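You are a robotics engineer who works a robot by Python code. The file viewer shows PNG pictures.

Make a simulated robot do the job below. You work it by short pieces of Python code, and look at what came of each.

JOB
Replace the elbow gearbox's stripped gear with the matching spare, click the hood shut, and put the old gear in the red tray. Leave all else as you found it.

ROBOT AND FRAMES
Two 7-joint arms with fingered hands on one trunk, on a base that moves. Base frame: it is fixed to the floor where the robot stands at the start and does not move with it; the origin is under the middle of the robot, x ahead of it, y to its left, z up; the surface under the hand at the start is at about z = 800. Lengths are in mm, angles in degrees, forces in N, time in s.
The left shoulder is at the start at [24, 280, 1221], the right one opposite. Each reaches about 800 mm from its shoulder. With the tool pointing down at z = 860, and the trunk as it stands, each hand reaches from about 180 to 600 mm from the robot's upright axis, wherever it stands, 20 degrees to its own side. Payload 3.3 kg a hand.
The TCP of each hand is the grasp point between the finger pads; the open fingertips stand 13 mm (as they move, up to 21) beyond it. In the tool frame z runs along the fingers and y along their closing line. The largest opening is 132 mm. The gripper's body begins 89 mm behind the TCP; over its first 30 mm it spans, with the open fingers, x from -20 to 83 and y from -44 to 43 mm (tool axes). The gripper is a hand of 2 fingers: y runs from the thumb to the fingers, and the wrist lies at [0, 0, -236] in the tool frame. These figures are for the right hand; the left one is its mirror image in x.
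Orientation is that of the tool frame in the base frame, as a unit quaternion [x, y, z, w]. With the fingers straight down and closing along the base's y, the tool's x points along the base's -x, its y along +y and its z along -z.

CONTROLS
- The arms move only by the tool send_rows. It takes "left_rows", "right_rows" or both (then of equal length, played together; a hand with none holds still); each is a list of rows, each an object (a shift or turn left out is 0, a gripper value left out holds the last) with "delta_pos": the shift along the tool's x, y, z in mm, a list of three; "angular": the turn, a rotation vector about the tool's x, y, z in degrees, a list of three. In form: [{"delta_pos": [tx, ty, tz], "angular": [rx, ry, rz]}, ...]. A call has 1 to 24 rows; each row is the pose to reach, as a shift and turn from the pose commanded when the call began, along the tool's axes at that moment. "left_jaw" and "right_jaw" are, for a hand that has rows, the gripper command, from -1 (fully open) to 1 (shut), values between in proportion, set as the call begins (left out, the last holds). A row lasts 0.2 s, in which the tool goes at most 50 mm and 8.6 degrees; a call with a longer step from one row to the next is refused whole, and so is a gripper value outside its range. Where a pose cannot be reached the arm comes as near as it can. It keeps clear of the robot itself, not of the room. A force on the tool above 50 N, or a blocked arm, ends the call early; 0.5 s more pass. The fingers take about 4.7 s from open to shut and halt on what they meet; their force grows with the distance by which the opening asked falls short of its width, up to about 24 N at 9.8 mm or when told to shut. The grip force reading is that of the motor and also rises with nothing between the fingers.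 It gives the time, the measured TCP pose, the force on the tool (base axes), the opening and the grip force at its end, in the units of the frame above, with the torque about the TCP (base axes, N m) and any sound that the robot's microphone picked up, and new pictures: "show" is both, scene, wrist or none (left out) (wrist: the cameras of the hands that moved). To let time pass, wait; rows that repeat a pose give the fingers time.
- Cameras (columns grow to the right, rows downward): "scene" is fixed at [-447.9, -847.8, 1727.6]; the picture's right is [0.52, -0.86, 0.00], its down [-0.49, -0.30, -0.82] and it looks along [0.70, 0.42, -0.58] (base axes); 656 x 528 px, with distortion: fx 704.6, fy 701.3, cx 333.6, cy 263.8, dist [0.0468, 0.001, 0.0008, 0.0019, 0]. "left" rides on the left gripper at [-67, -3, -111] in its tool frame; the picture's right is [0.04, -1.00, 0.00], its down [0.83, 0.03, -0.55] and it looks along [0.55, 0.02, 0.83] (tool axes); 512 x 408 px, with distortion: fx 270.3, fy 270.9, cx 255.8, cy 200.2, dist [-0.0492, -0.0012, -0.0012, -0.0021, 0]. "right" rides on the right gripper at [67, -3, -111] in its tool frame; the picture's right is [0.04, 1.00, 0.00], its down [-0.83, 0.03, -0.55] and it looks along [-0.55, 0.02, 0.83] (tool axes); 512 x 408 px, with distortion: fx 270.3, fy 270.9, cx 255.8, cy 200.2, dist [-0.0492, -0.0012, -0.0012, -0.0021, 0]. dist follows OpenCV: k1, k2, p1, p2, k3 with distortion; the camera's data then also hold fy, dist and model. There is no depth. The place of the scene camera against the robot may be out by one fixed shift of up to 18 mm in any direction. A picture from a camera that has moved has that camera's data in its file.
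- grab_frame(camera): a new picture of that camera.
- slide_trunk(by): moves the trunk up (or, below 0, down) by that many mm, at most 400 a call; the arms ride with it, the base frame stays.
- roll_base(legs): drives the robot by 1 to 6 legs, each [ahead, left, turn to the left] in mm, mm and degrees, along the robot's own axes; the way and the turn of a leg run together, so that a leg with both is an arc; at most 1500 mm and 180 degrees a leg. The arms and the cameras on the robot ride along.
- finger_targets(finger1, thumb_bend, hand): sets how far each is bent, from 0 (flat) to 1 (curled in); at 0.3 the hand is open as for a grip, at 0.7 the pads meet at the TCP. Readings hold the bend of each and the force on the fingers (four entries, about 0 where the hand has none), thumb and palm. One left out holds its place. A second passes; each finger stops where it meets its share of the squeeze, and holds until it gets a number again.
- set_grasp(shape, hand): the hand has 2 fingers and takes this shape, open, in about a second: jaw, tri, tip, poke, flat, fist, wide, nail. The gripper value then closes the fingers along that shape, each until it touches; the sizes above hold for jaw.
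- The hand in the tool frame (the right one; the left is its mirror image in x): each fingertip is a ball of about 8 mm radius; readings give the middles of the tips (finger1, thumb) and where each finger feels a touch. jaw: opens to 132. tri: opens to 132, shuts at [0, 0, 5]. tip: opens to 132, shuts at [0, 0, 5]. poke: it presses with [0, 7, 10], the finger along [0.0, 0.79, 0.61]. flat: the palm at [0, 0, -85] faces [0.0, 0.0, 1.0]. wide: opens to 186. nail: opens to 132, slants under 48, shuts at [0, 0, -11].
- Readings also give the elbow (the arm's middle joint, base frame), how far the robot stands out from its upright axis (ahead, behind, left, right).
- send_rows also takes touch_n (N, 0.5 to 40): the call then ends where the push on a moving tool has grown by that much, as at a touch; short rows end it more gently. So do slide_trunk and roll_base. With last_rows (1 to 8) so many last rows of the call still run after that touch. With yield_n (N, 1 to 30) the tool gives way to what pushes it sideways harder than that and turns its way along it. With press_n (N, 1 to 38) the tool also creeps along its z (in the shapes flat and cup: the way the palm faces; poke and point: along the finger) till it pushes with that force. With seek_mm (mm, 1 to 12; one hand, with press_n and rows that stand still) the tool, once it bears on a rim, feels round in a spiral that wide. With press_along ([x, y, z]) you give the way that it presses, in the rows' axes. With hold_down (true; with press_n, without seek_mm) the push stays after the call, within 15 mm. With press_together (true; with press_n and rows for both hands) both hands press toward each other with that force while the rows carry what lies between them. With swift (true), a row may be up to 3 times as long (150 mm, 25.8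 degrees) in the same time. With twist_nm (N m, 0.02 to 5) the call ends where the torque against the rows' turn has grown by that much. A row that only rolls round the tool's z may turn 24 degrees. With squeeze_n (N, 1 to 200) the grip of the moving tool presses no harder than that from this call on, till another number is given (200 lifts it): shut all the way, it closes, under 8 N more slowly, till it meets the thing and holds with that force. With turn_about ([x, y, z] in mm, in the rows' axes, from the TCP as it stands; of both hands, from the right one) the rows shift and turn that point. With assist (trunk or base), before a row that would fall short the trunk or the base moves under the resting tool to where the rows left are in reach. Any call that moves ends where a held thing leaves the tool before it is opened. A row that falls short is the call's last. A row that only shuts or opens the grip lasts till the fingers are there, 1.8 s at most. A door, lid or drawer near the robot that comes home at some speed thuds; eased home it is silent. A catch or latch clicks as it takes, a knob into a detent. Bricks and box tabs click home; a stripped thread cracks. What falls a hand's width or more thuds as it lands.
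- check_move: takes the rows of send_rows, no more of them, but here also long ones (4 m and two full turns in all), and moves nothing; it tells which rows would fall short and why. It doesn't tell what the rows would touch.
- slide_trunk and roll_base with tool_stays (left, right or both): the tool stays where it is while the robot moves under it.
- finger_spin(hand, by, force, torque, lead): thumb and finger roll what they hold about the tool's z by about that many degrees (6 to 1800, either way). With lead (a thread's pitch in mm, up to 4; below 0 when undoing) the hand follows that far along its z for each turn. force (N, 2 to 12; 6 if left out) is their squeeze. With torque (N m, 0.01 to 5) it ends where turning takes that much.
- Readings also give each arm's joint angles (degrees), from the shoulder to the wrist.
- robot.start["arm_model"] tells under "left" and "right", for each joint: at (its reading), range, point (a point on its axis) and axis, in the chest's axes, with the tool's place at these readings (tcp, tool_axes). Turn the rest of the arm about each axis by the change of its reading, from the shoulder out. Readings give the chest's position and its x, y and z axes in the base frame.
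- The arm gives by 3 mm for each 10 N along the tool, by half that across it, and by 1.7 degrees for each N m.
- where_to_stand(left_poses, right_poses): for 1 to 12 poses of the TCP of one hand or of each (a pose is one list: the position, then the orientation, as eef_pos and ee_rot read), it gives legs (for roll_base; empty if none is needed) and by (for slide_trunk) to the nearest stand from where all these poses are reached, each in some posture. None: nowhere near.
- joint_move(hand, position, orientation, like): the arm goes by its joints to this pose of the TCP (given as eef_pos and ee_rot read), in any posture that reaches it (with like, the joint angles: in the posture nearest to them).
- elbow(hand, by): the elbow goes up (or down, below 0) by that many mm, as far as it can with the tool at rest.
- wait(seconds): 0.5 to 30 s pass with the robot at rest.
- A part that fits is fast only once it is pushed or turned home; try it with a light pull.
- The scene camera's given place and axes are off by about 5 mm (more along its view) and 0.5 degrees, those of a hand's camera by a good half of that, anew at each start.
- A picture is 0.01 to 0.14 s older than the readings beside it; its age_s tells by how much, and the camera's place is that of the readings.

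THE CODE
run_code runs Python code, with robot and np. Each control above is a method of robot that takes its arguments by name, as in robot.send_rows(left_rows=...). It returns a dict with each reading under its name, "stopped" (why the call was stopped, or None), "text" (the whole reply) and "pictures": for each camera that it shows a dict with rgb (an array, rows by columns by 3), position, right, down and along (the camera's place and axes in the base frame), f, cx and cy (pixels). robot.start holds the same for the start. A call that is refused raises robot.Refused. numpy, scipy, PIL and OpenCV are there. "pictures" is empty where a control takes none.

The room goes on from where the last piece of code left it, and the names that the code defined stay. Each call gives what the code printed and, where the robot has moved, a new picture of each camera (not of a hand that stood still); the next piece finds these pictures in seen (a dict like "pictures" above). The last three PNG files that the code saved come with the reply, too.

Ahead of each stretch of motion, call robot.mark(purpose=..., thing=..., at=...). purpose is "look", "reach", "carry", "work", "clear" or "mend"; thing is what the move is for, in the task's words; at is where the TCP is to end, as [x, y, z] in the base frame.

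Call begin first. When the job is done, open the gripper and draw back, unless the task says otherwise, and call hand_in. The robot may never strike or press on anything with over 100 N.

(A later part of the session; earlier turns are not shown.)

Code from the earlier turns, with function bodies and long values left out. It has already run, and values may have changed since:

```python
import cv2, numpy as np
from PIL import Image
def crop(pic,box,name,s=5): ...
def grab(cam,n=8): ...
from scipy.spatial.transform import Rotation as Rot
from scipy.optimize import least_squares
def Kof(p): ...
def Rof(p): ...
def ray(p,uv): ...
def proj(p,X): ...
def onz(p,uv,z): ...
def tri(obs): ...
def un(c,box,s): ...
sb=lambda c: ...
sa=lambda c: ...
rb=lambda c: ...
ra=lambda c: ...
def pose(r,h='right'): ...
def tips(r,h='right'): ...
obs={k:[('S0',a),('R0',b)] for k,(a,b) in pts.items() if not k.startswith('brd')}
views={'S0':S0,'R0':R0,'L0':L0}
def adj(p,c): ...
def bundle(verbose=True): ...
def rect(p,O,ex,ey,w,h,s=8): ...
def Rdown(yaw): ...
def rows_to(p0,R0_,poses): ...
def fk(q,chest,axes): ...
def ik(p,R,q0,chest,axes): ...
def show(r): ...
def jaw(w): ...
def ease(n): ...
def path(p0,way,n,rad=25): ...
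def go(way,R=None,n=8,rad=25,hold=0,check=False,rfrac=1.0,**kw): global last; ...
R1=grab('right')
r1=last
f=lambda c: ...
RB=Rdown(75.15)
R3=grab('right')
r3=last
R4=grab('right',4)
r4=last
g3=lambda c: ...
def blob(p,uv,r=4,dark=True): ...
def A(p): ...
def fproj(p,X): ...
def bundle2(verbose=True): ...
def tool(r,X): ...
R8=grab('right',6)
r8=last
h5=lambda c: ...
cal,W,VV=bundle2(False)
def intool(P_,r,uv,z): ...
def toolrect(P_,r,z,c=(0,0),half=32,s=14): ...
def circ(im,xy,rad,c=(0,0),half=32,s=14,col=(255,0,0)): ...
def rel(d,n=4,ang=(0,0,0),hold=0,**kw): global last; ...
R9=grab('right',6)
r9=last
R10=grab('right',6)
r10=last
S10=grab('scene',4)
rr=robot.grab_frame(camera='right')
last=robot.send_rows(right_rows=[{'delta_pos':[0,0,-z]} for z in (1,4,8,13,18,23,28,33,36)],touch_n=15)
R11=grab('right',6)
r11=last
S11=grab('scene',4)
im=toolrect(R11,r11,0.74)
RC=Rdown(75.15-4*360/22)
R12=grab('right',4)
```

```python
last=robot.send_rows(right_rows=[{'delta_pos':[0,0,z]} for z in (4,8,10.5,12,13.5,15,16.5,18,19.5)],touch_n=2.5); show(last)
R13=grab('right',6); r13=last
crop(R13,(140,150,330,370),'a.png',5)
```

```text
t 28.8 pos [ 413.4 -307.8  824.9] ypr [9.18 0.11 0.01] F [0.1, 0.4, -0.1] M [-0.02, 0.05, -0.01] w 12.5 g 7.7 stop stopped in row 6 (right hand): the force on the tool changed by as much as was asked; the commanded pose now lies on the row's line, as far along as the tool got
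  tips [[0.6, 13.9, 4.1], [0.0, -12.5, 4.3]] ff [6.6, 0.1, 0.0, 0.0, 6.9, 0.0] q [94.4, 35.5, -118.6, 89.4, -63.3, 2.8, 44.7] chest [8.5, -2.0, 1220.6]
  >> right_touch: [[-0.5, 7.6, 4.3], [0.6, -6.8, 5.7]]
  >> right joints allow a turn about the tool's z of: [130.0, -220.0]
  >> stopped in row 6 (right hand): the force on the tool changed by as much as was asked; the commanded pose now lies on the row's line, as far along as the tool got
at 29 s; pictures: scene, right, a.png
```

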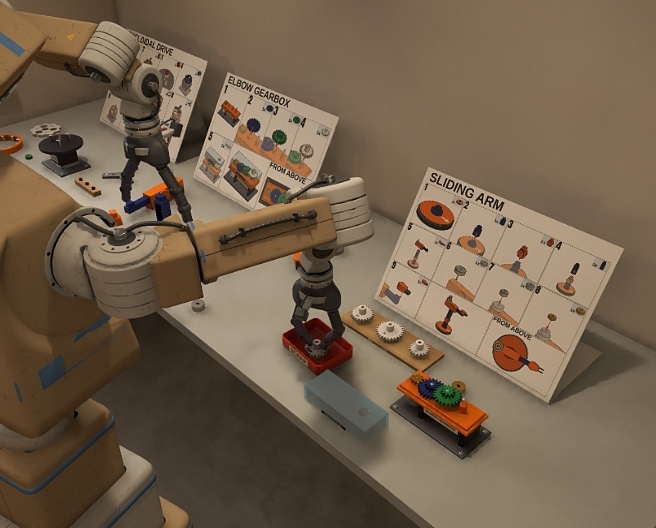

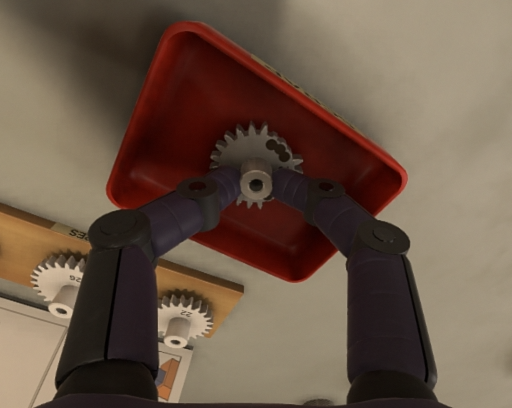

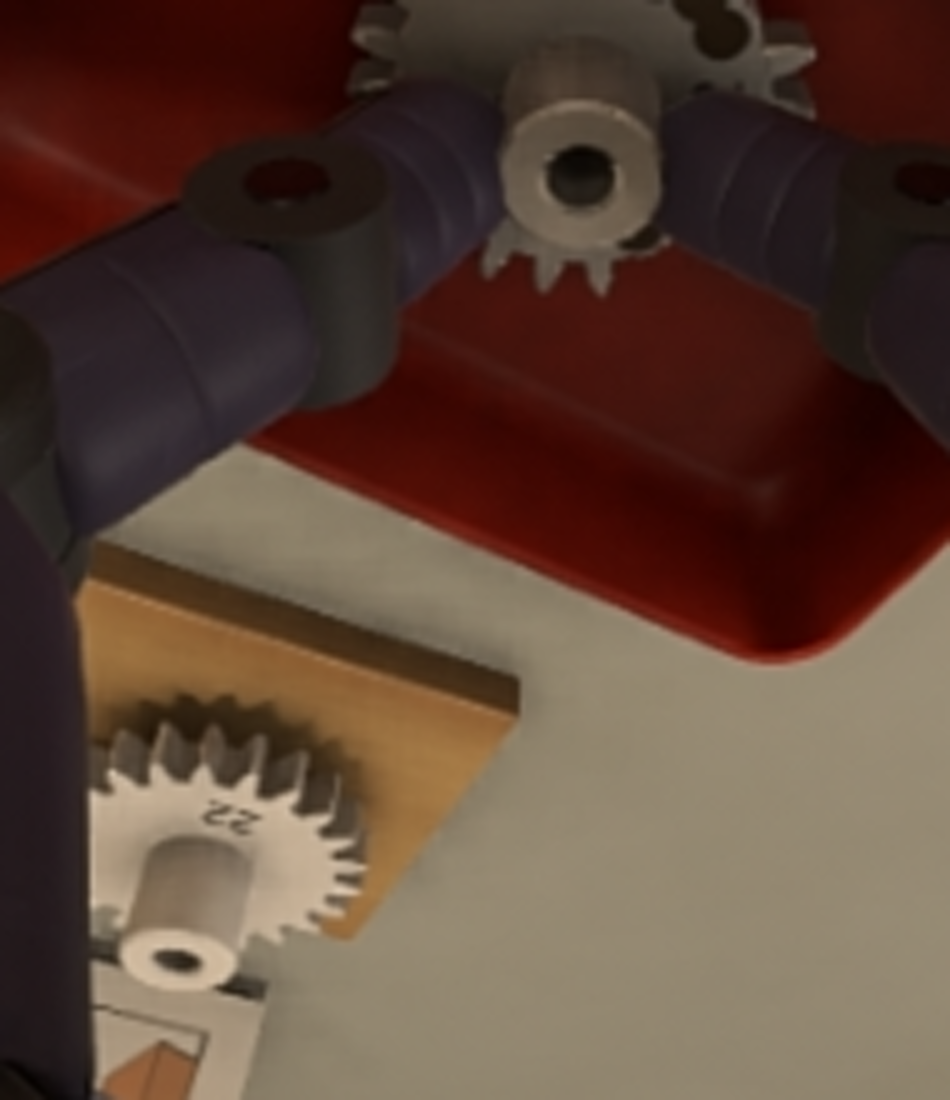

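```python
views.update(R12=R12,R13=R13)
obs['s22']+=[('R12',un((238,828),(100,50),3)),('R13',un((178,960),(140,150),5))]
obs['s26'].append(('R13',blob(R13,(61,310.5),6)))
cal,W,VV=bundle2(False)
for k in ['hub','num','s26','s22']: print(k,W[k],[(v,round(float(np.linalg.norm(fproj(VV[v],W[k])[0]-uv)),1)) for v,uv in obs[k]])
def toprect(P_,C,z,half=32,s=10,R=RB):
    ex=R.apply([0,1,0]);ey=R.apply([-1,0,0])
    return rect(P_,np.array([C[0],C[1],z])-half*ex-half*ey,ex,ey,2*half,2*half,s)
def spokes(im,ph=0,s=10,half=32,c=(0,0)):
    for k in range(22):
        t=np.radians(ph+k*360/22); cv2.circle(im,(int((half+c[0]+23*np.cos(t))*s*16),int((half+c[1]+23*np.sin(t))*s*16)),32,(255,0,0),-1,cv2.LINE_AA,4)
    return im
ims=[spokes(toprect(VV[v],W[k],W[k][2]-14)) for v,k in [('R8','hub'),('R0','s22'),('R12','s22'),('R13','s22')]]
Image.fromarray(np.vstack([np.hstack(ims[:2]),np.hstack(ims[2:])])).save('a.png')
go([(413.4,-308,866),(539,-338.7,866),(539,-338.7,836)],RC,n=10,check=True)
```

```text
{'S': array([ 4.95, -1.63, -9.56,  0.23, -0.39, -0.15]), 'R': array([ 0.04, -0.69,  2.66,  0.34, -0.01,  0.12]), 'L': array([ 1.03, -1.34, -1.98, -0.17, -0.07, -0.07])} 0.5456445118652743
hub [ 359.12 -625.21  893.94] [('S0', 0.1), ('R0', 0.1), ('R1', 0.2), ('R2', 0.3), ('R3', 0.3), ('R4', 0.3), ('R8', 0.1)]
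num [ 346.06 -621.58  879.74] [('R1', 0.2), ('R2', 0.3), ('R3', 0.1), ('R0', 0.1), ('R8', 0.1)]
s26 [ 519.65 -411.51  835.58] [('S0', 0.2), ('R0', 0.2), ('R1', 0.2), ('R2', 0.2), ('R4', 0.1), ('R8', 0.0), ('R13', 0.1)]
s22 [ 538.96 -339.11  835.73] [('S0', 0.2), ('R0', 0.1), ('R1', 0.2), ('R2', 0.2), ('R4', 0.1), ('R8', 0.3), ('R7', 0.1), ('R12', 0.1), ('R13', 0.1)]
every row is in reach
right fingertips at the last pose, as now bent (base frame): [[537.0, -327.0, 831.0], [542.0, -353.0, 832.0]]
at 29 s; pictures: scene, a.png
```

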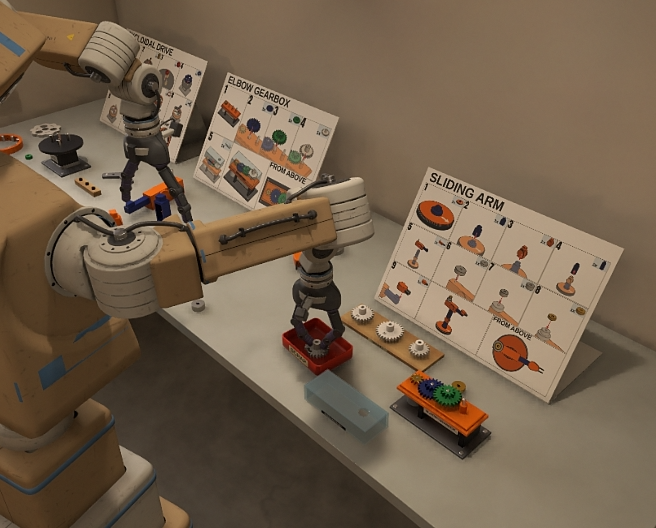

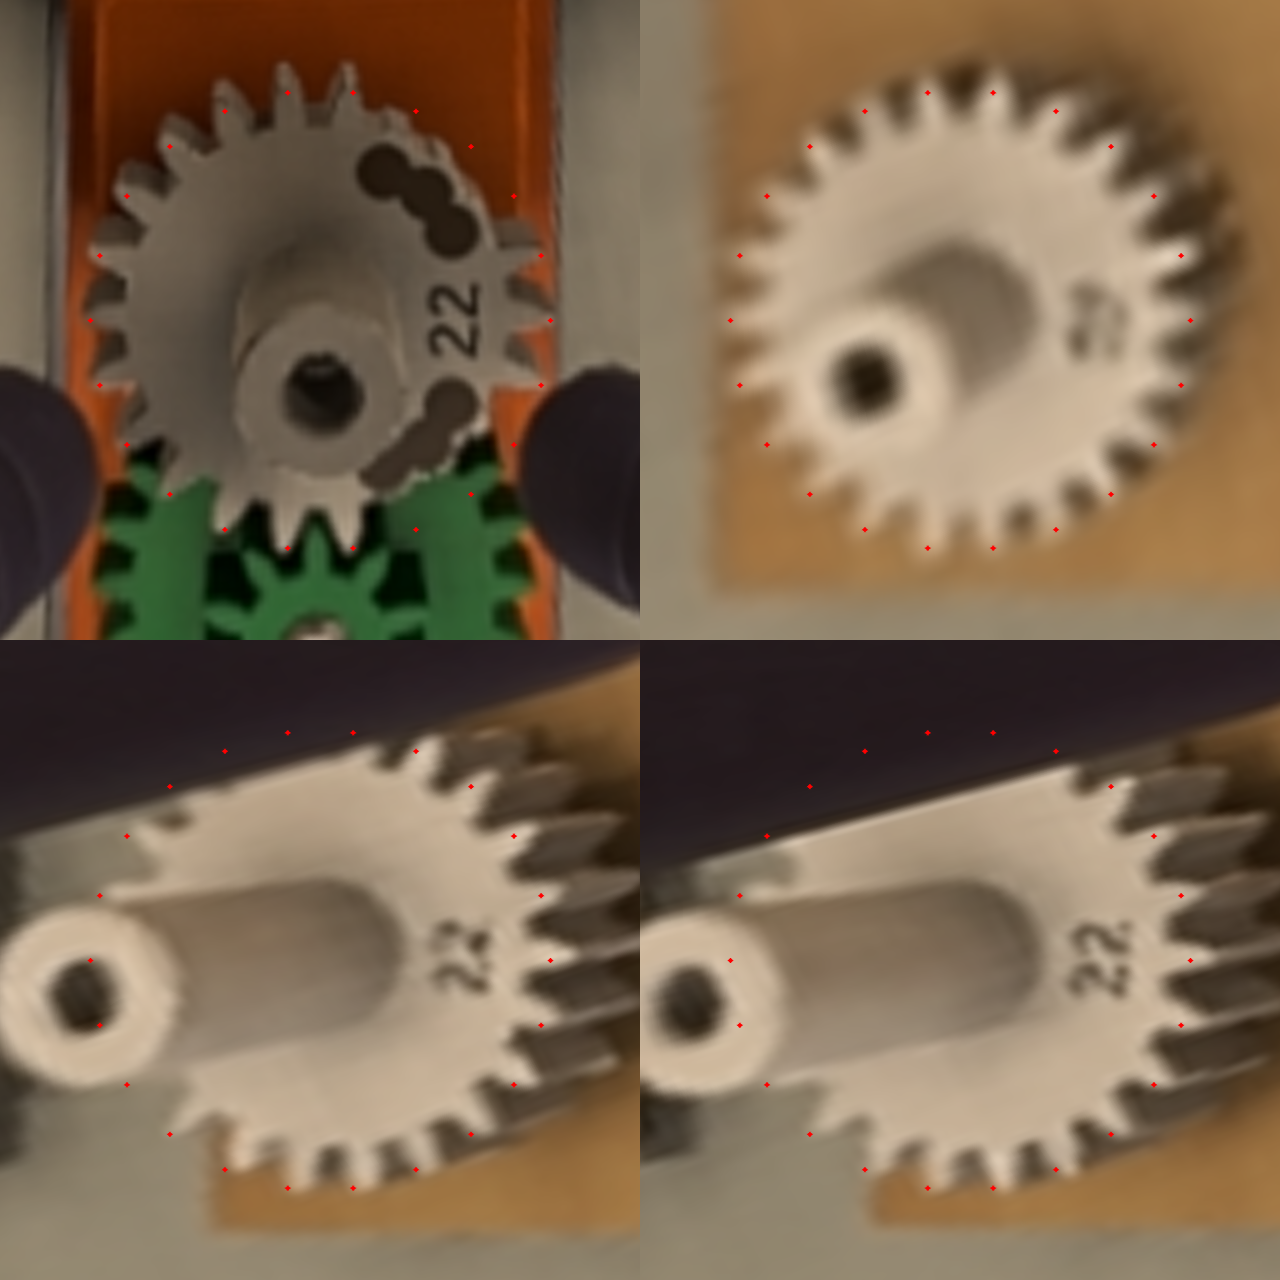

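```python
robot.mark(purpose='clear',thing="old gear",at=[414,-308,850])
last=robot.send_rows(right_rows=[{'delta_pos':[0,0,-z]} for z in (0,0,0,6,24)],right_jaw=jaw(29)); show(last)
robot.mark(purpose='reach',thing="matching spare gear",at=[539,-339,836])
go([(440,-314,868),(539,-339,868),(539,-339,852)],RC,n=7,rad=20)
R14=grab('right',6); r14=last
CAMP=np.array([66.6,-2.7,-110.8]); CAMR=Rot.from_matrix(np.array([[0.0390,0.9992,-0.0004],[-0.8330,0.0322,-0.5524],[-0.5519,0.0218,0.8336]])).as_matrix()
def incam(P_):
    q=dict(P_); q['position']=CAMP; q['right'],q['down'],q['along']=CAMR; return adj(q,cal['R'])
def trect(P_,z,half=32,s=14,c=(0,0)):
    return rect(incam(P_),[c[0]+half,c[1]-half,z],[0,1,0],[-1,0,0],2*half,2*half,s)
def tcp_from(P_):
    R=Rot.from_matrix(Rof(P_).T@CAMR); return P_['position']-R.apply(CAMP)
zt=(r14['right_eef_pos'][2]+tcp_from(R14)[2])/2-W['s22'][2]
im=trect(R14,zt);circ(im,(0,0),3.5);circ(im,(0,0),8)
im0=trect(R10,0.74);circ(im0,(0,0),3.5);circ(im0,(0,0),8)
Image.fromarray(np.hstack([im,im0])).save('a.png')
print(tool(r14,W['s22']),tcp_from(R14),tcp_from(R10))
```

```text
t 31.1 pos [ 412.9 -309.4  849. ] ypr [9.18 0.11 0.12] F [-0.3, 0.4, 0.9] M [-0.01, 0.03, -0.02] w 28.5 g 0.1 stop None
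  tips [[-0.1, 22.3, 4.7], [0.6, -22.7, 5.2]] ff [0.1, 0.0, 0.0, 0.1, 0.0, 0.1] q [97.4, 36.7, -117.3, 92.1, -66.3, 4.0, 45.9] chest [8.5, -2.0, 1220.6]
  >> right joints allow a turn about the tool's z of: [130.0, -220.0]
t 33.5 pos [ 542.1 -338.1  851.3] ypr [ 9.98 -0.24  0.09] F [-0.9, 0.5, 0.3] M [0.02, -0.06, 0.01] w 28.5 g 0.0 stop None
  tips [[-0.1, 22.3, 4.7], [0.6, -22.7, 5.2]] ff [0.0, 0.0, 0.1, 0.1, 0.1, 0.1] q [89.1, 6.7, -145.8, 23.0, -57.1, 48.3, 22.6] chest [8.8, -1.9, 1220.4]
  >> right joints allow a turn about the tool's z of: [0.0, 0.0]
[ 3.33 -0.48 15.56] [ 540.48 -338.12  852.11] [ 360.26 -623.52  894.31]
at 34 s; pictures: scene, right, a.png
```

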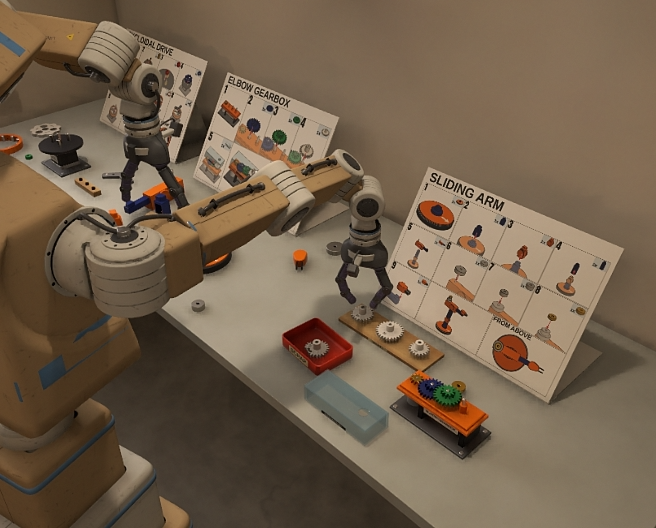

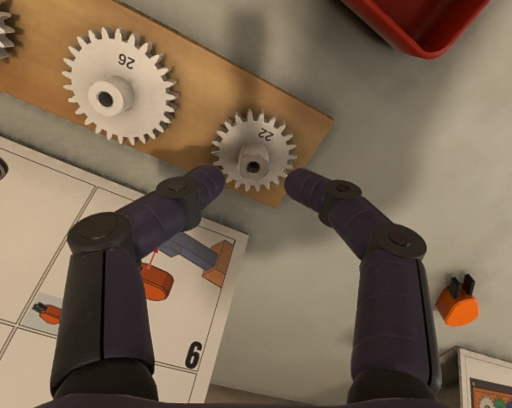

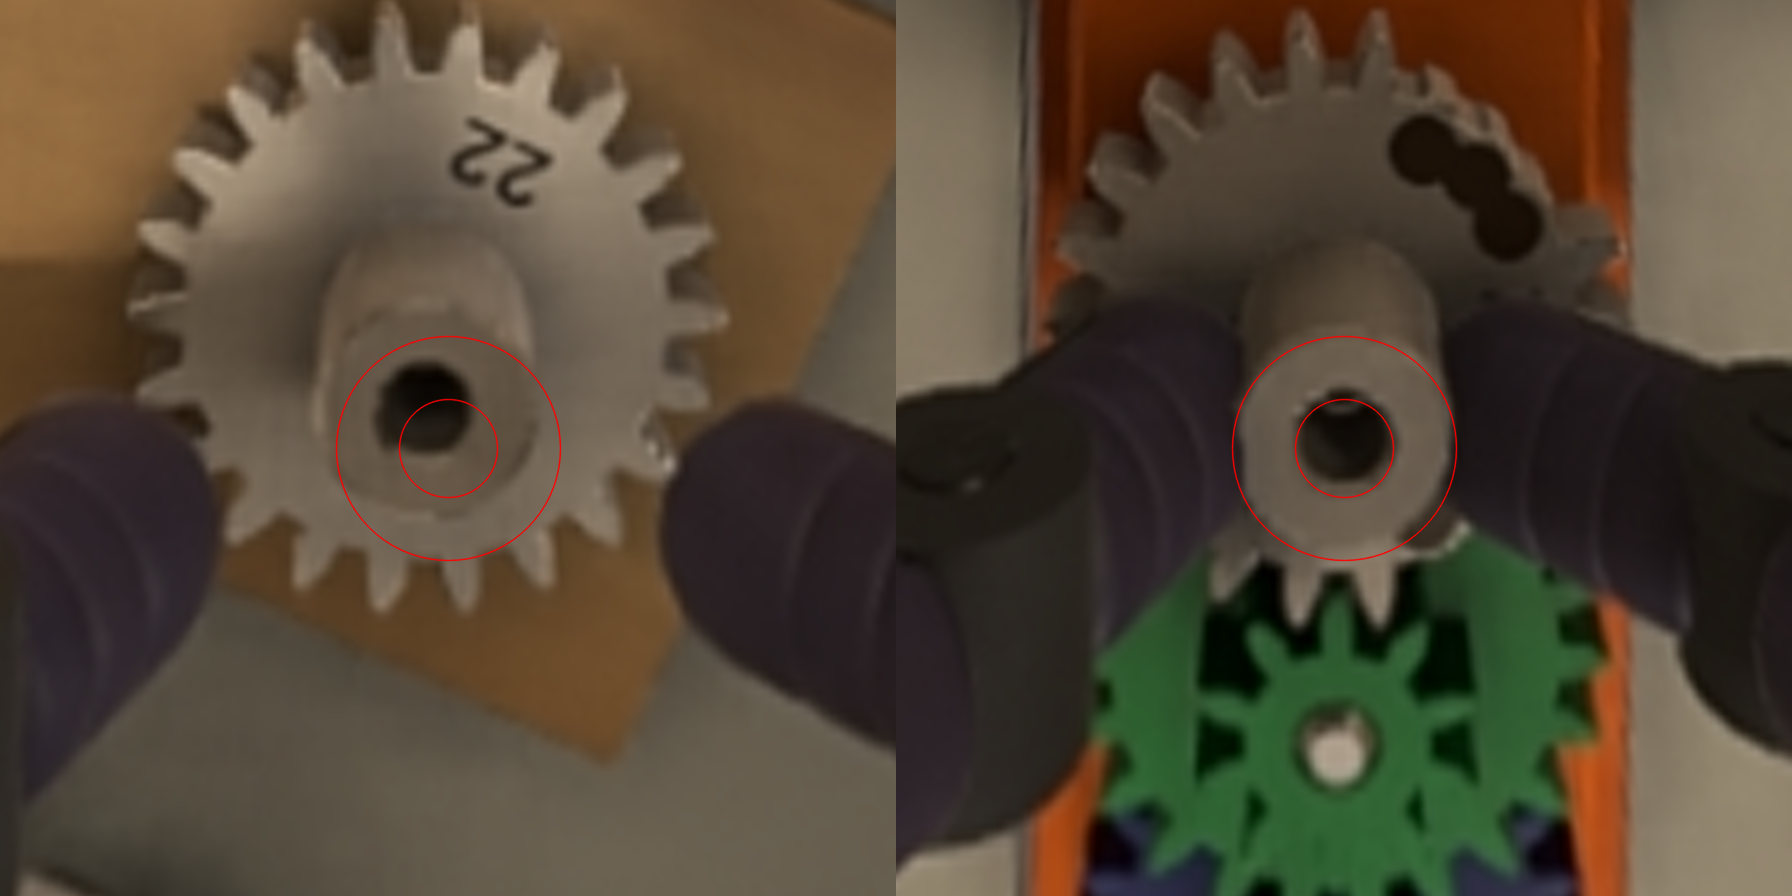

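```python
print(robot.check_move(right_rows=[{'delta_pos':[0,0,0]}])['text'],tips(r14))
c=robot.check_move(right_rows=[{'delta_pos':[1.6,-1.1,15.5]}])['text'];print(c)
if c.startswith('every'):
    rel((1.6,-1.1,15.3),4,touch_n=5)
    R15=grab('right',6); r15=last
    zt=(r15['right_eef_pos'][2]+tcp_from(R15)[2])/2-W['s22'][2]
    im=trect(R15,zt);circ(im,(0.9,0),3.5);circ(im,(0.9,0),8)
    Image.fromarray(np.hstack([im,im0])).save('a.png')
    print(zt,tool(r15,W['s22']),tcp_from(R15))
```

```text
every row is in reach
right fingertips at the last pose, as now bent (base frame): [[536.0, -317.0, 847.0], [544.0, -362.0, 847.0]] [[ 538.35 -316.11  846.64]
 [ 545.46 -360.55  846.06]]
right hand would fall short: row 1 (row 1: joint 3 at its end (1 is at the shoulder); short by 15.0 mm and 0.0 degrees; another posture of the arm reaches the last pose; with assist the robot looks for a place from which the rows are in reach)
right fingertips at the last pose, as now bent (base frame): [[535.0, -319.0, 831.0], [543.0, -363.0, 832.0]]
at 34 s; pictures: scene
```

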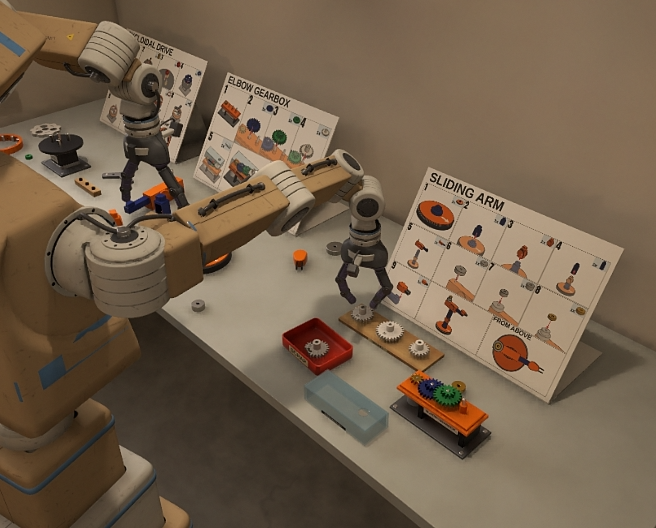

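```python
q0=np.array(r14['right_joint angles']); ch=np.array(r14['chest position']); ax=r14['chest axes']
pf,Rf,js=fk(q0,ch,ax); print(pf,js[3],r14['right_elbow'])
for dz in (0,-15,25):
  for q3 in (-147,-143,-138,-130,-120):
    def res(x):
        q=np.insert(x,2,q3);pp,RR,_=fk(q,ch,ax);return np.r_[pp-pf-[-1.5,0,dz],5*(RR.inv()*Rf).as_rotvec(degrees=True)]
    s=least_squares(res,np.delete(q0,2)); q=np.insert(s.x,2,q3)
    print(dz,q.round(1),round(np.linalg.norm(s.fun),2),fk(q,ch,ax)[2][3])
for rows in ([{'delta_pos':[1.6*t,-1.1*t,15.3*t]} for t in ease(4)],[{'delta_pos':[1.6*t,-1.1*t,15.3*t]} for t in ease(8)],[{'delta_pos':[2.5,-1.1,15.3]}]):
    print(robot.check_move(right_rows=rows)['text'])
```

```text
[ 538.35 -336.55  854.93] [ 314.47 -297.73 1187.43] [314.0, -296.5, 1186.1]
0 [  85.8    4.  -147.    14.1  -60.8   52.    17.7] 0.0 [ 312.53 -284.33 1170.47]
0 [  89.3    7.3 -143.    23.6  -59.2   45.9   20.7] 0.64 [ 314.54 -299.79 1189.25]
0 [  89.1    8.  -138.    23.3  -62.8   41.8   17. ] 3.36 [ 314.47 -301.57 1189.72]
0 [  88.5    9.1 -130.    22.3  -67.8   35.1   11.7] 7.07 [ 314.25 -304.16 1189.63]
0 [  87.5   10.2 -120.    20.5  -72.7   26.5    5.8] 10.75 [ 313.91 -306.78 1188.73]
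-15 [  85.7    5.3 -147.    18.3  -56.1   49.9   22.2] 0.0 [ 312.24 -291.28 1169.91]
-15 [  87.3    7.2 -143.    22.8  -57.3   45.2   21.7] 2.01 [ 313.31 -299.26 1179.3 ]
-15 [  87.2    7.9 -138.    22.5  -60.9   41.1   17.9] 4.71 [ 313.29 -300.99 1180.01]
-15 [  86.6    9.  -130.    21.6  -65.9   34.5   12.4] 8.42 [ 313.12 -303.56 1180.24]
-15 [  85.7   10.1 -120.    20.   -70.7   26.1    6.4] 12.11 [ 312.81 -306.23 1179.67]
25 [  87.9    3.2 -147.    12.2  -66.3   53.7   13. ] 0.0 [ 314.22 -280.27 1180.96]
25 [  90.2    5.4 -143.    18.3  -65.7   48.8   14.5] 0.0 [ 315.53 -290.16 1193.9 ]
25 [  92.3    8.2 -138.    24.5  -66.    42.7   15.5] 1.87 [ 315.69 -302.56 1205.99]
25 [  91.6    9.3 -130.    23.3  -70.9   35.9   10.4] 5.57 [ 315.44 -305.14 1205.33]
25 [  90.5   10.3 -120.    21.2  -75.8   27.1    4.9] 9.2 [ 315.12 -307.65 1203.89]
right hand would fall short: row 2, 3, 4 (row 2: joint 3 at its end (1 is at the shoulder); short by 5.0 mm and 0.0 degrees; another posture of the arm reaches the last pose; with assist the robot looks for a place from which the rows are in reach)
right fingertips at the last pose, as now bent (base frame): [[535.0, -319.0, 832.0], [543.0, -363.0, 832.0]]
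every row is in reach
right fingertips at the last pose, as now bent (base frame): [[535.0, -319.0, 832.0], [543.0, -363.0, 832.0]]
right hand would fall short: row 1 (row 1: joint 3 at its end (1 is at the shoulder); short by 15.0 mm and 0.0 degrees; another posture of the arm reaches the last pose; with assist the robot looks for a place from which the rows are in reach)
right fingertips at the last pose, as now bent (base frame): [[534.0, -319.0, 832.0], [542.0, -363.0, 832.0]]
at 34 s; pictures: scene
```

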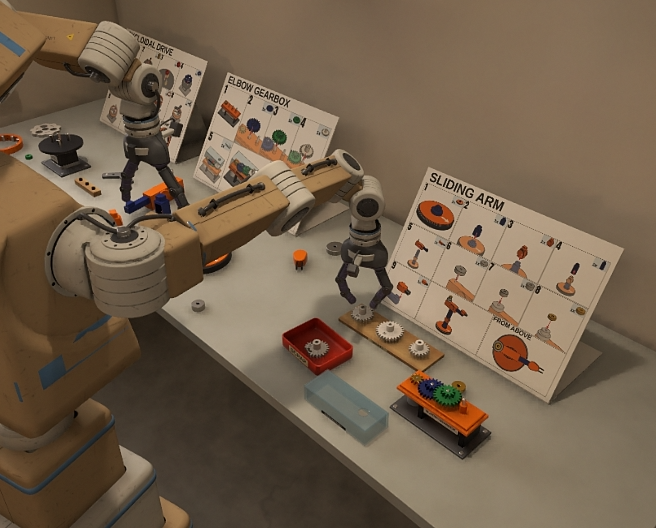

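```python
rel((1.6,-1.1,15.3),8,touch_n=5)
R15=grab('right',6); r15=last
zt=(r15['right_eef_pos'][2]+tcp_from(R15)[2])/2-W['s22'][2]
im=trect(R15,zt);circ(im,(0.9,0),3.5);circ(im,(0.9,0),8)
Image.fromarray(np.hstack([im,im0])).save('a.png')
print(zt,tool(r15,W['s22']),tcp_from(R15))
```

```text
t 35.5 pos [ 539.5 -337.9  848.3] ypr [ 9.87 -0.34 -0.03] F [-0.4, -0.1, 0.2] M [0.03, 0.02, 0.03] w 28.5 g 0.0 stop None
  tips [[-0.1, 22.3, 4.7], [0.6, -22.7, 5.2]] ff [0.0, 0.0, 0.0, 0.1, 0.0, 0.0] q [88.0, 6.7, -142.6, 21.6, -59.7, 45.9, 19.8] chest [9.0, -1.5, 1220.8]
  >> right hand out of reach, approached as far as the arm can: row 4 (row 4: joint 3 at its end (1 is at the shoulder); short by 3.0 mm and 0.0 degrees)
  >> right joints allow a turn about the tool's z of: [150.0, -200.0]
11.993914241531002 [ 0.82 -1.09 12.57] [ 538.25 -336.13  847.14]
at 36 s; pictures: scene, right, a.png
```

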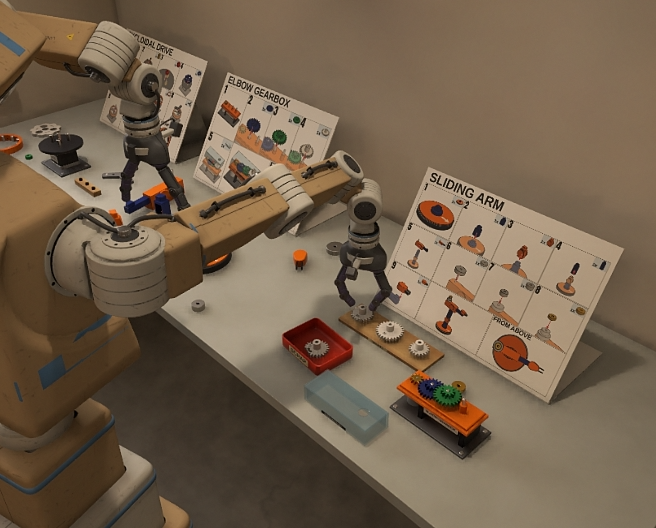

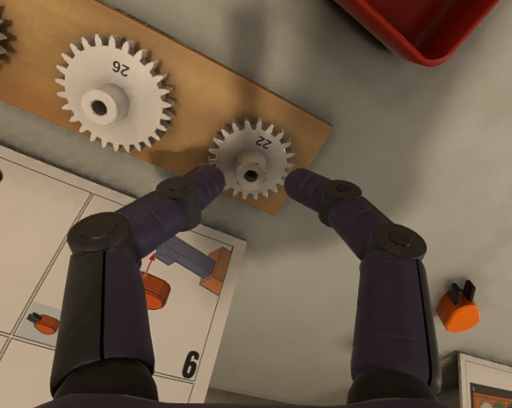

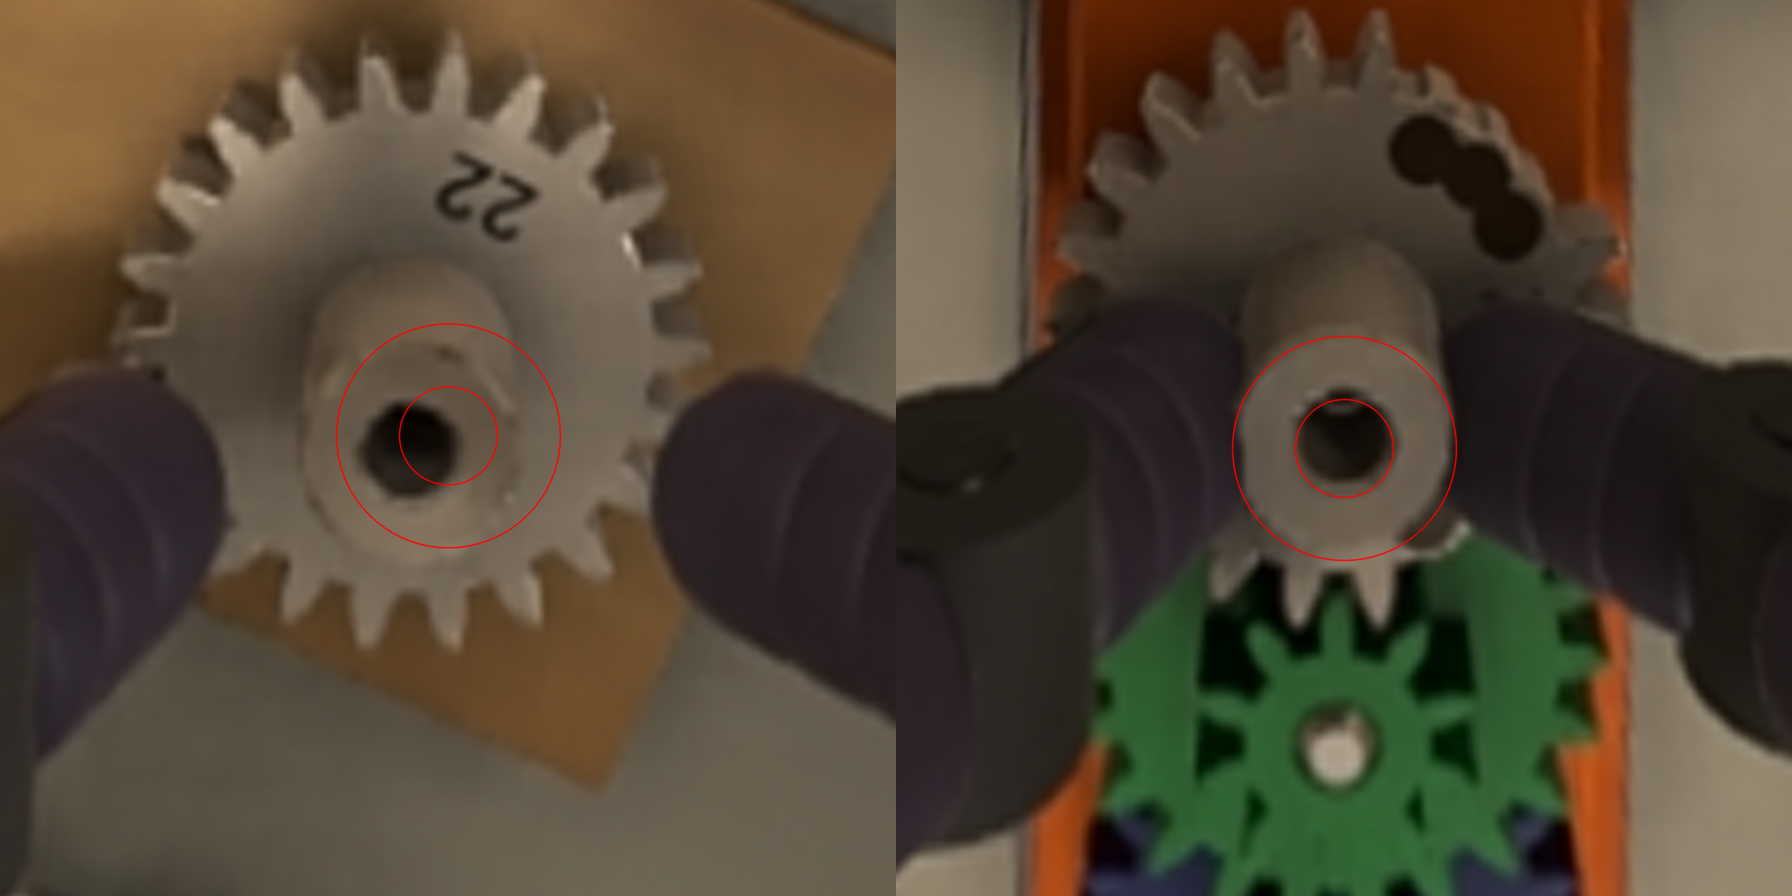

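```python
robot.mark(purpose='reach',thing="matching spare gear",at=[539,-339,836])
last=robot.roll_base(legs=[[30,0,0]],tool_stays='right'); show(last); print(last['robot x, y, heading'])
R16=grab('right',6); r16=last
zt=(r16['right_eef_pos'][2]+tcp_from(R16)[2])/2-W['s22'][2]
im=trect(R16,zt);circ(im,(0.9,0),3.5);circ(im,(0.9,0),8)
Image.fromarray(np.hstack([im,im0])).save('a.png')
print(zt,tool(r16,W['s22']),tcp_from(R16))
print(robot.check_move(right_rows=[{'delta_pos':[0,0,0]}])['text'],tips(r16))
```

```text
t 37.0 pos [ 537.1 -337.9  847. ] ypr [ 9.87 -0.22 -0.13] F [-0.4, -0.2, 0.1] M [0.02, 0.0, 0.01] w 28.5 g 0.0 stop None
  tips [[-0.1, 22.3, 4.7], [0.6, -22.7, 5.2]] ff [0.1, 0.0, 0.0, 0.1, 0.0, 0.0] q [90.9, 21.5, -115.7, 46.3, -70.2, 17.0, 18.0] chest [38.2, -2.5, 1221.2]
[28.6, -0.0, 0.1]
11.481145749405073 [-1.58 -1.48 11.28] [ 535.41 -337.62  847.42]
every row is in reach
right fingertips at the last pose, as now bent (base frame): [[535.0, -316.0, 842.0], [543.0, -361.0, 842.0]] [[ 533.4  -315.92  842.25]
 [ 540.42 -360.38  841.85]]
at 37 s; pictures: scene, left, a.png
```

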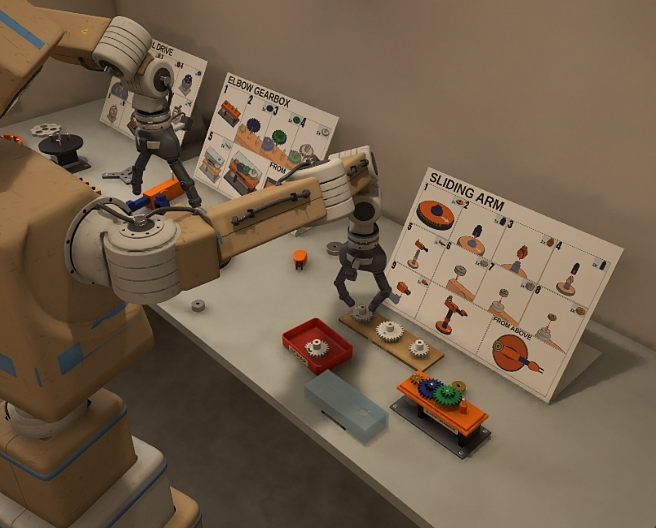

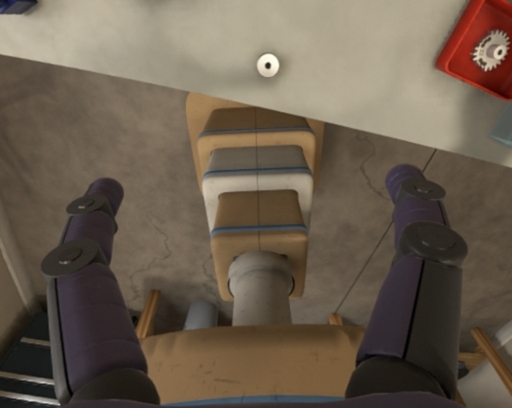

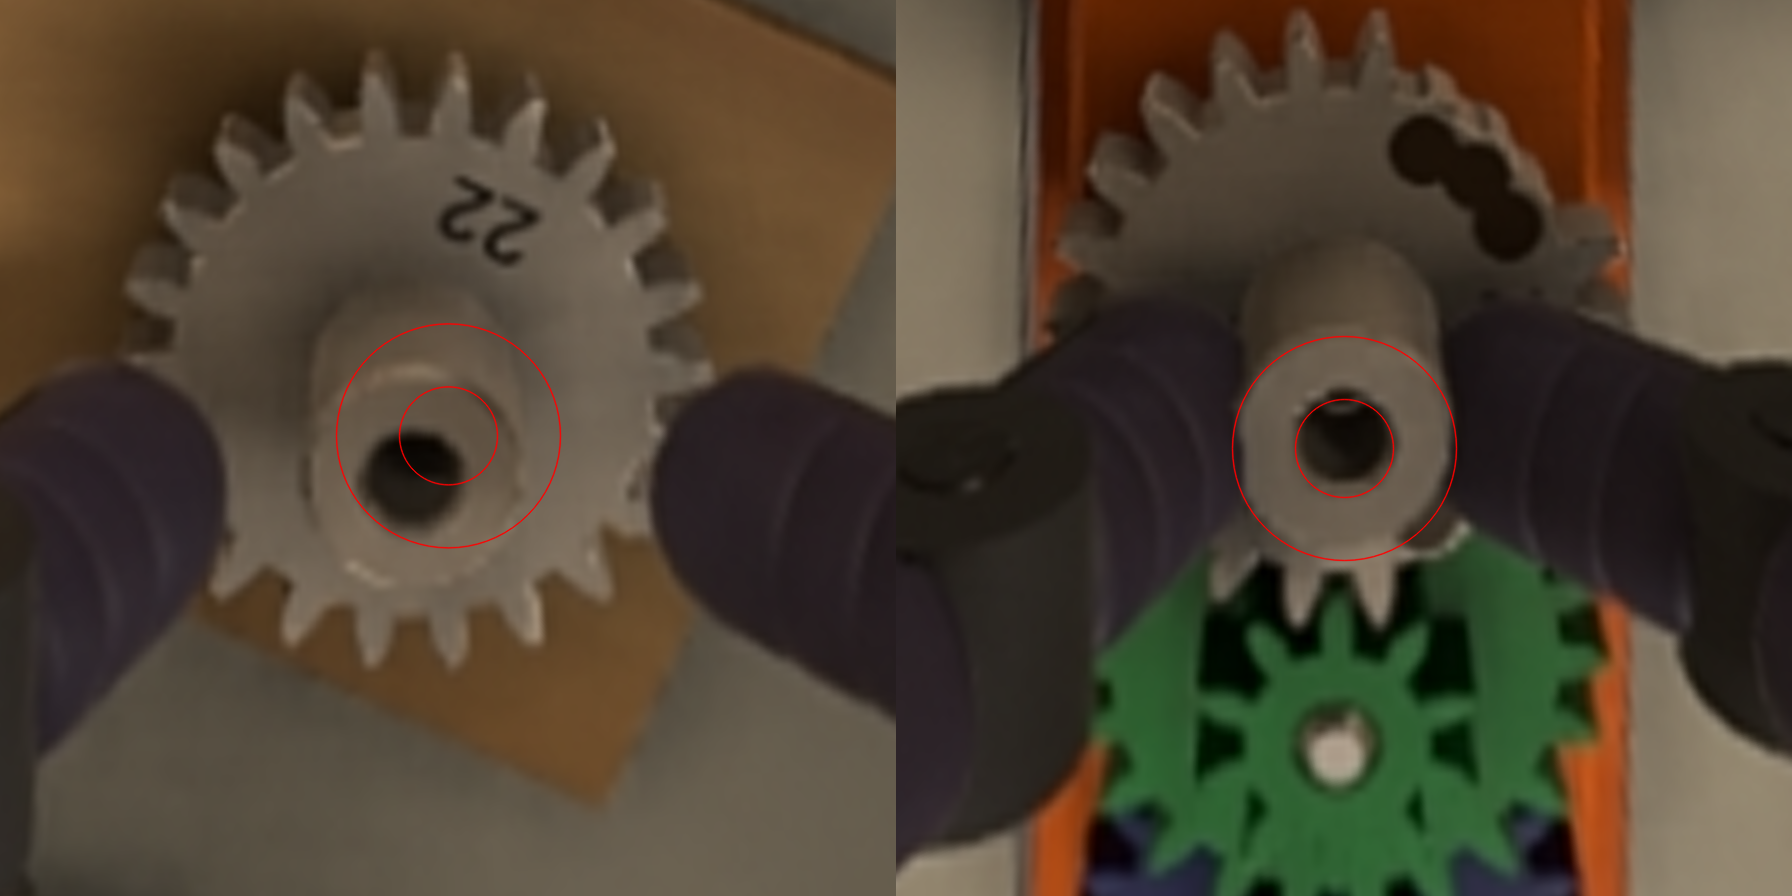

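```python
rel((-0.8,-1.4,10.7),4,touch_n=5)
R17=grab('right',6); r17=last
zt=(r17['right_eef_pos'][2]+tcp_from(R17)[2])/2-W['s22'][2]
im=trect(R17,zt);circ(im,(0.9,0),3.5);circ(im,(0.9,0),8)
Image.fromarray(np.hstack([im,im0])).save('a.png')
print(zt,tool(r17,W['s22']),tcp_from(R17))
```

```text
t 38.9 pos [ 540.  -339.1  836.5] ypr [ 9.87 -0.1  -0.12] F [-0.1, 0.5, -0.3] M [0.01, -0.02, 0.01] w 28.7 g 0.1 stop None
  tips [[-0.1, 22.3, 4.7], [0.6, -22.7, 5.2]] ff [0.1, 0.0, 0.0, 0.0, 0.0, 0.0] q [89.3, 19.7, -117.2, 42.1, -68.9, 18.7, 16.5] chest [38.6, -2.4, 1221.2]
  >> right joints allow a turn about the tool's z of: [190.0, -210.0]
0.904587699614126 [1.03 0.17 0.77] [ 540.47 -337.97  836.77]
at 39 s; pictures: scene, right, a.png
```

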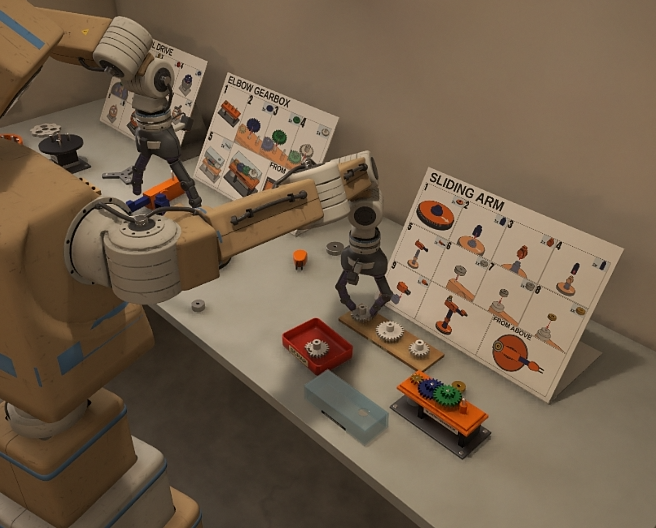

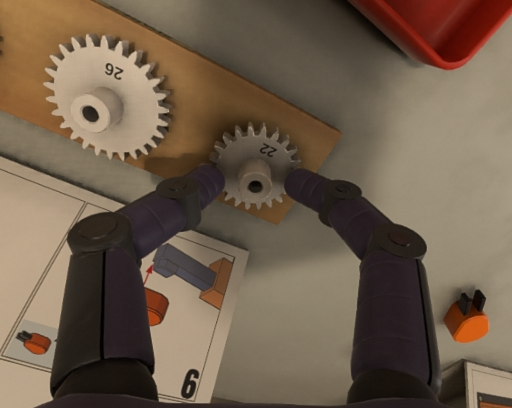

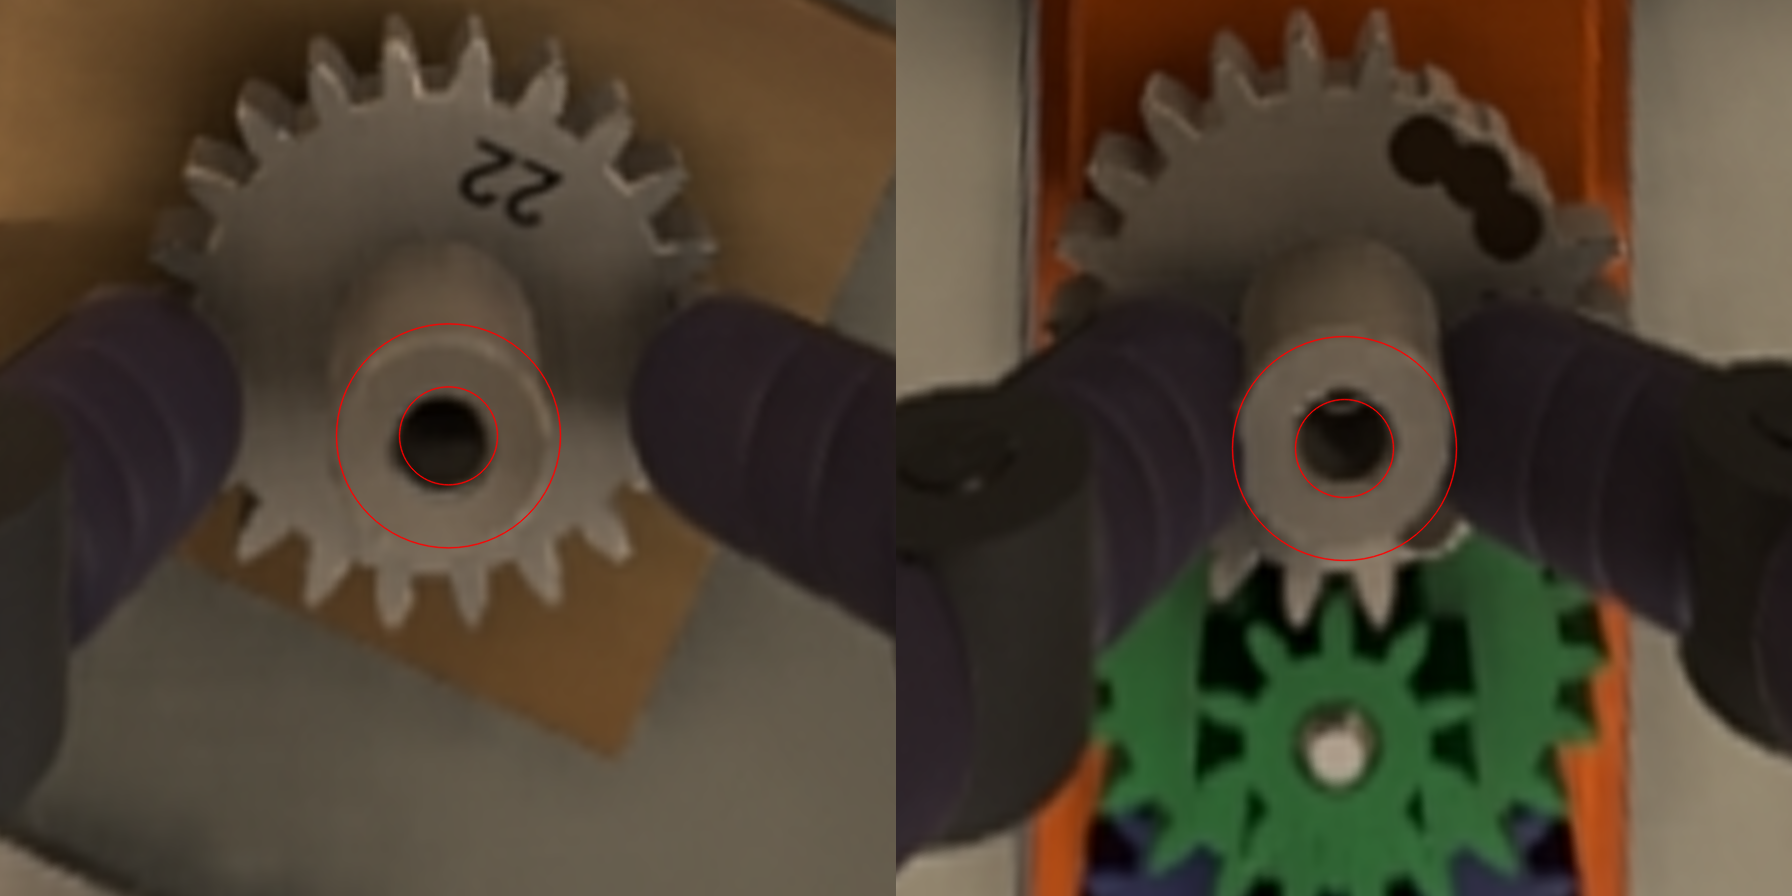

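```python
last=robot.send_rows(right_rows=[{'delta_pos':[0,0,0]}]*2,right_jaw=1.0,squeeze_n=14); show(last)
R18=grab('right',4); r18=last
if 10<last['right_width']<17 and last['right_grip_force']>3:
    robot.mark(purpose='carry',thing="matching spare gear",at=[360,-624,895])
    last=robot.send_rows(right_rows=[{'delta_pos':[0,0,-z]} for z in (1.5,5,10,15,20,25,30)],touch_n=12); show(last)
R19=grab('right',6); r19=last; S19=grab('scene',4)
im=trect(R19,0.74);circ(im,(0,0),3.5);circ(im,(0,0),8)
Image.fromarray(np.hstack([im,im0])).save('a.png')
crop(S19,(330,270,500,440),'b.png',6)
```

```text
t 40.6 pos [ 540.4 -338.5  836.1] ypr [ 9.98 -0.11 -0.01] F [0.3, 2.2, 0.7] M [0.01, 0.0, -0.02] w 15.9 g 9.7 stop None
  tips [[0.0, 11.9, 5.0], [0.7, -15.7, 3.1]] ff [6.3, 0.0, 0.0, 0.0, 3.4, 0.0] q [89.3, 19.7, -117.1, 42.2, -68.9, 18.7, 16.5] chest [38.5, -2.0, 1221.2]
  >> left_mean force: [0.05, 0.0, -0.22]
  >> right_mean force: [0.12, 0.5, 0.45]
  >> right_touch: [[0.9, 7.4, 6.6], [1.0, -9.7, 3.1]]
  >> right joints allow a turn about the tool's z of: [190.0, -210.0]
t 42.4 pos [ 539.3 -339.4  865. ] ypr [ 9.87 -0.22 -0.13] F [0.2, -0.6, 0.2] M [0.02, 0.02, 0.0] w 14.9 g 6.6 stop None
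  tips [[0.1, 10.7, 3.8], [-0.7, -17.0, 3.9]] ff [4.4, 0.0, 0.0, 0.1, 4.7, 0.1] q [93.1, 21.7, -115.4, 46.4, -72.5, 17.8, 17.2] chest [38.6, -2.5, 1221.2]
  >> right_touch: [[1.1, 5.2, 5.1], [1.2, -10.8, 4.3]]
  >> right joints allow a turn about the tool's z of: [170.0, -210.0]
at 42 s; pictures: scene, right, a.png, b.png
```

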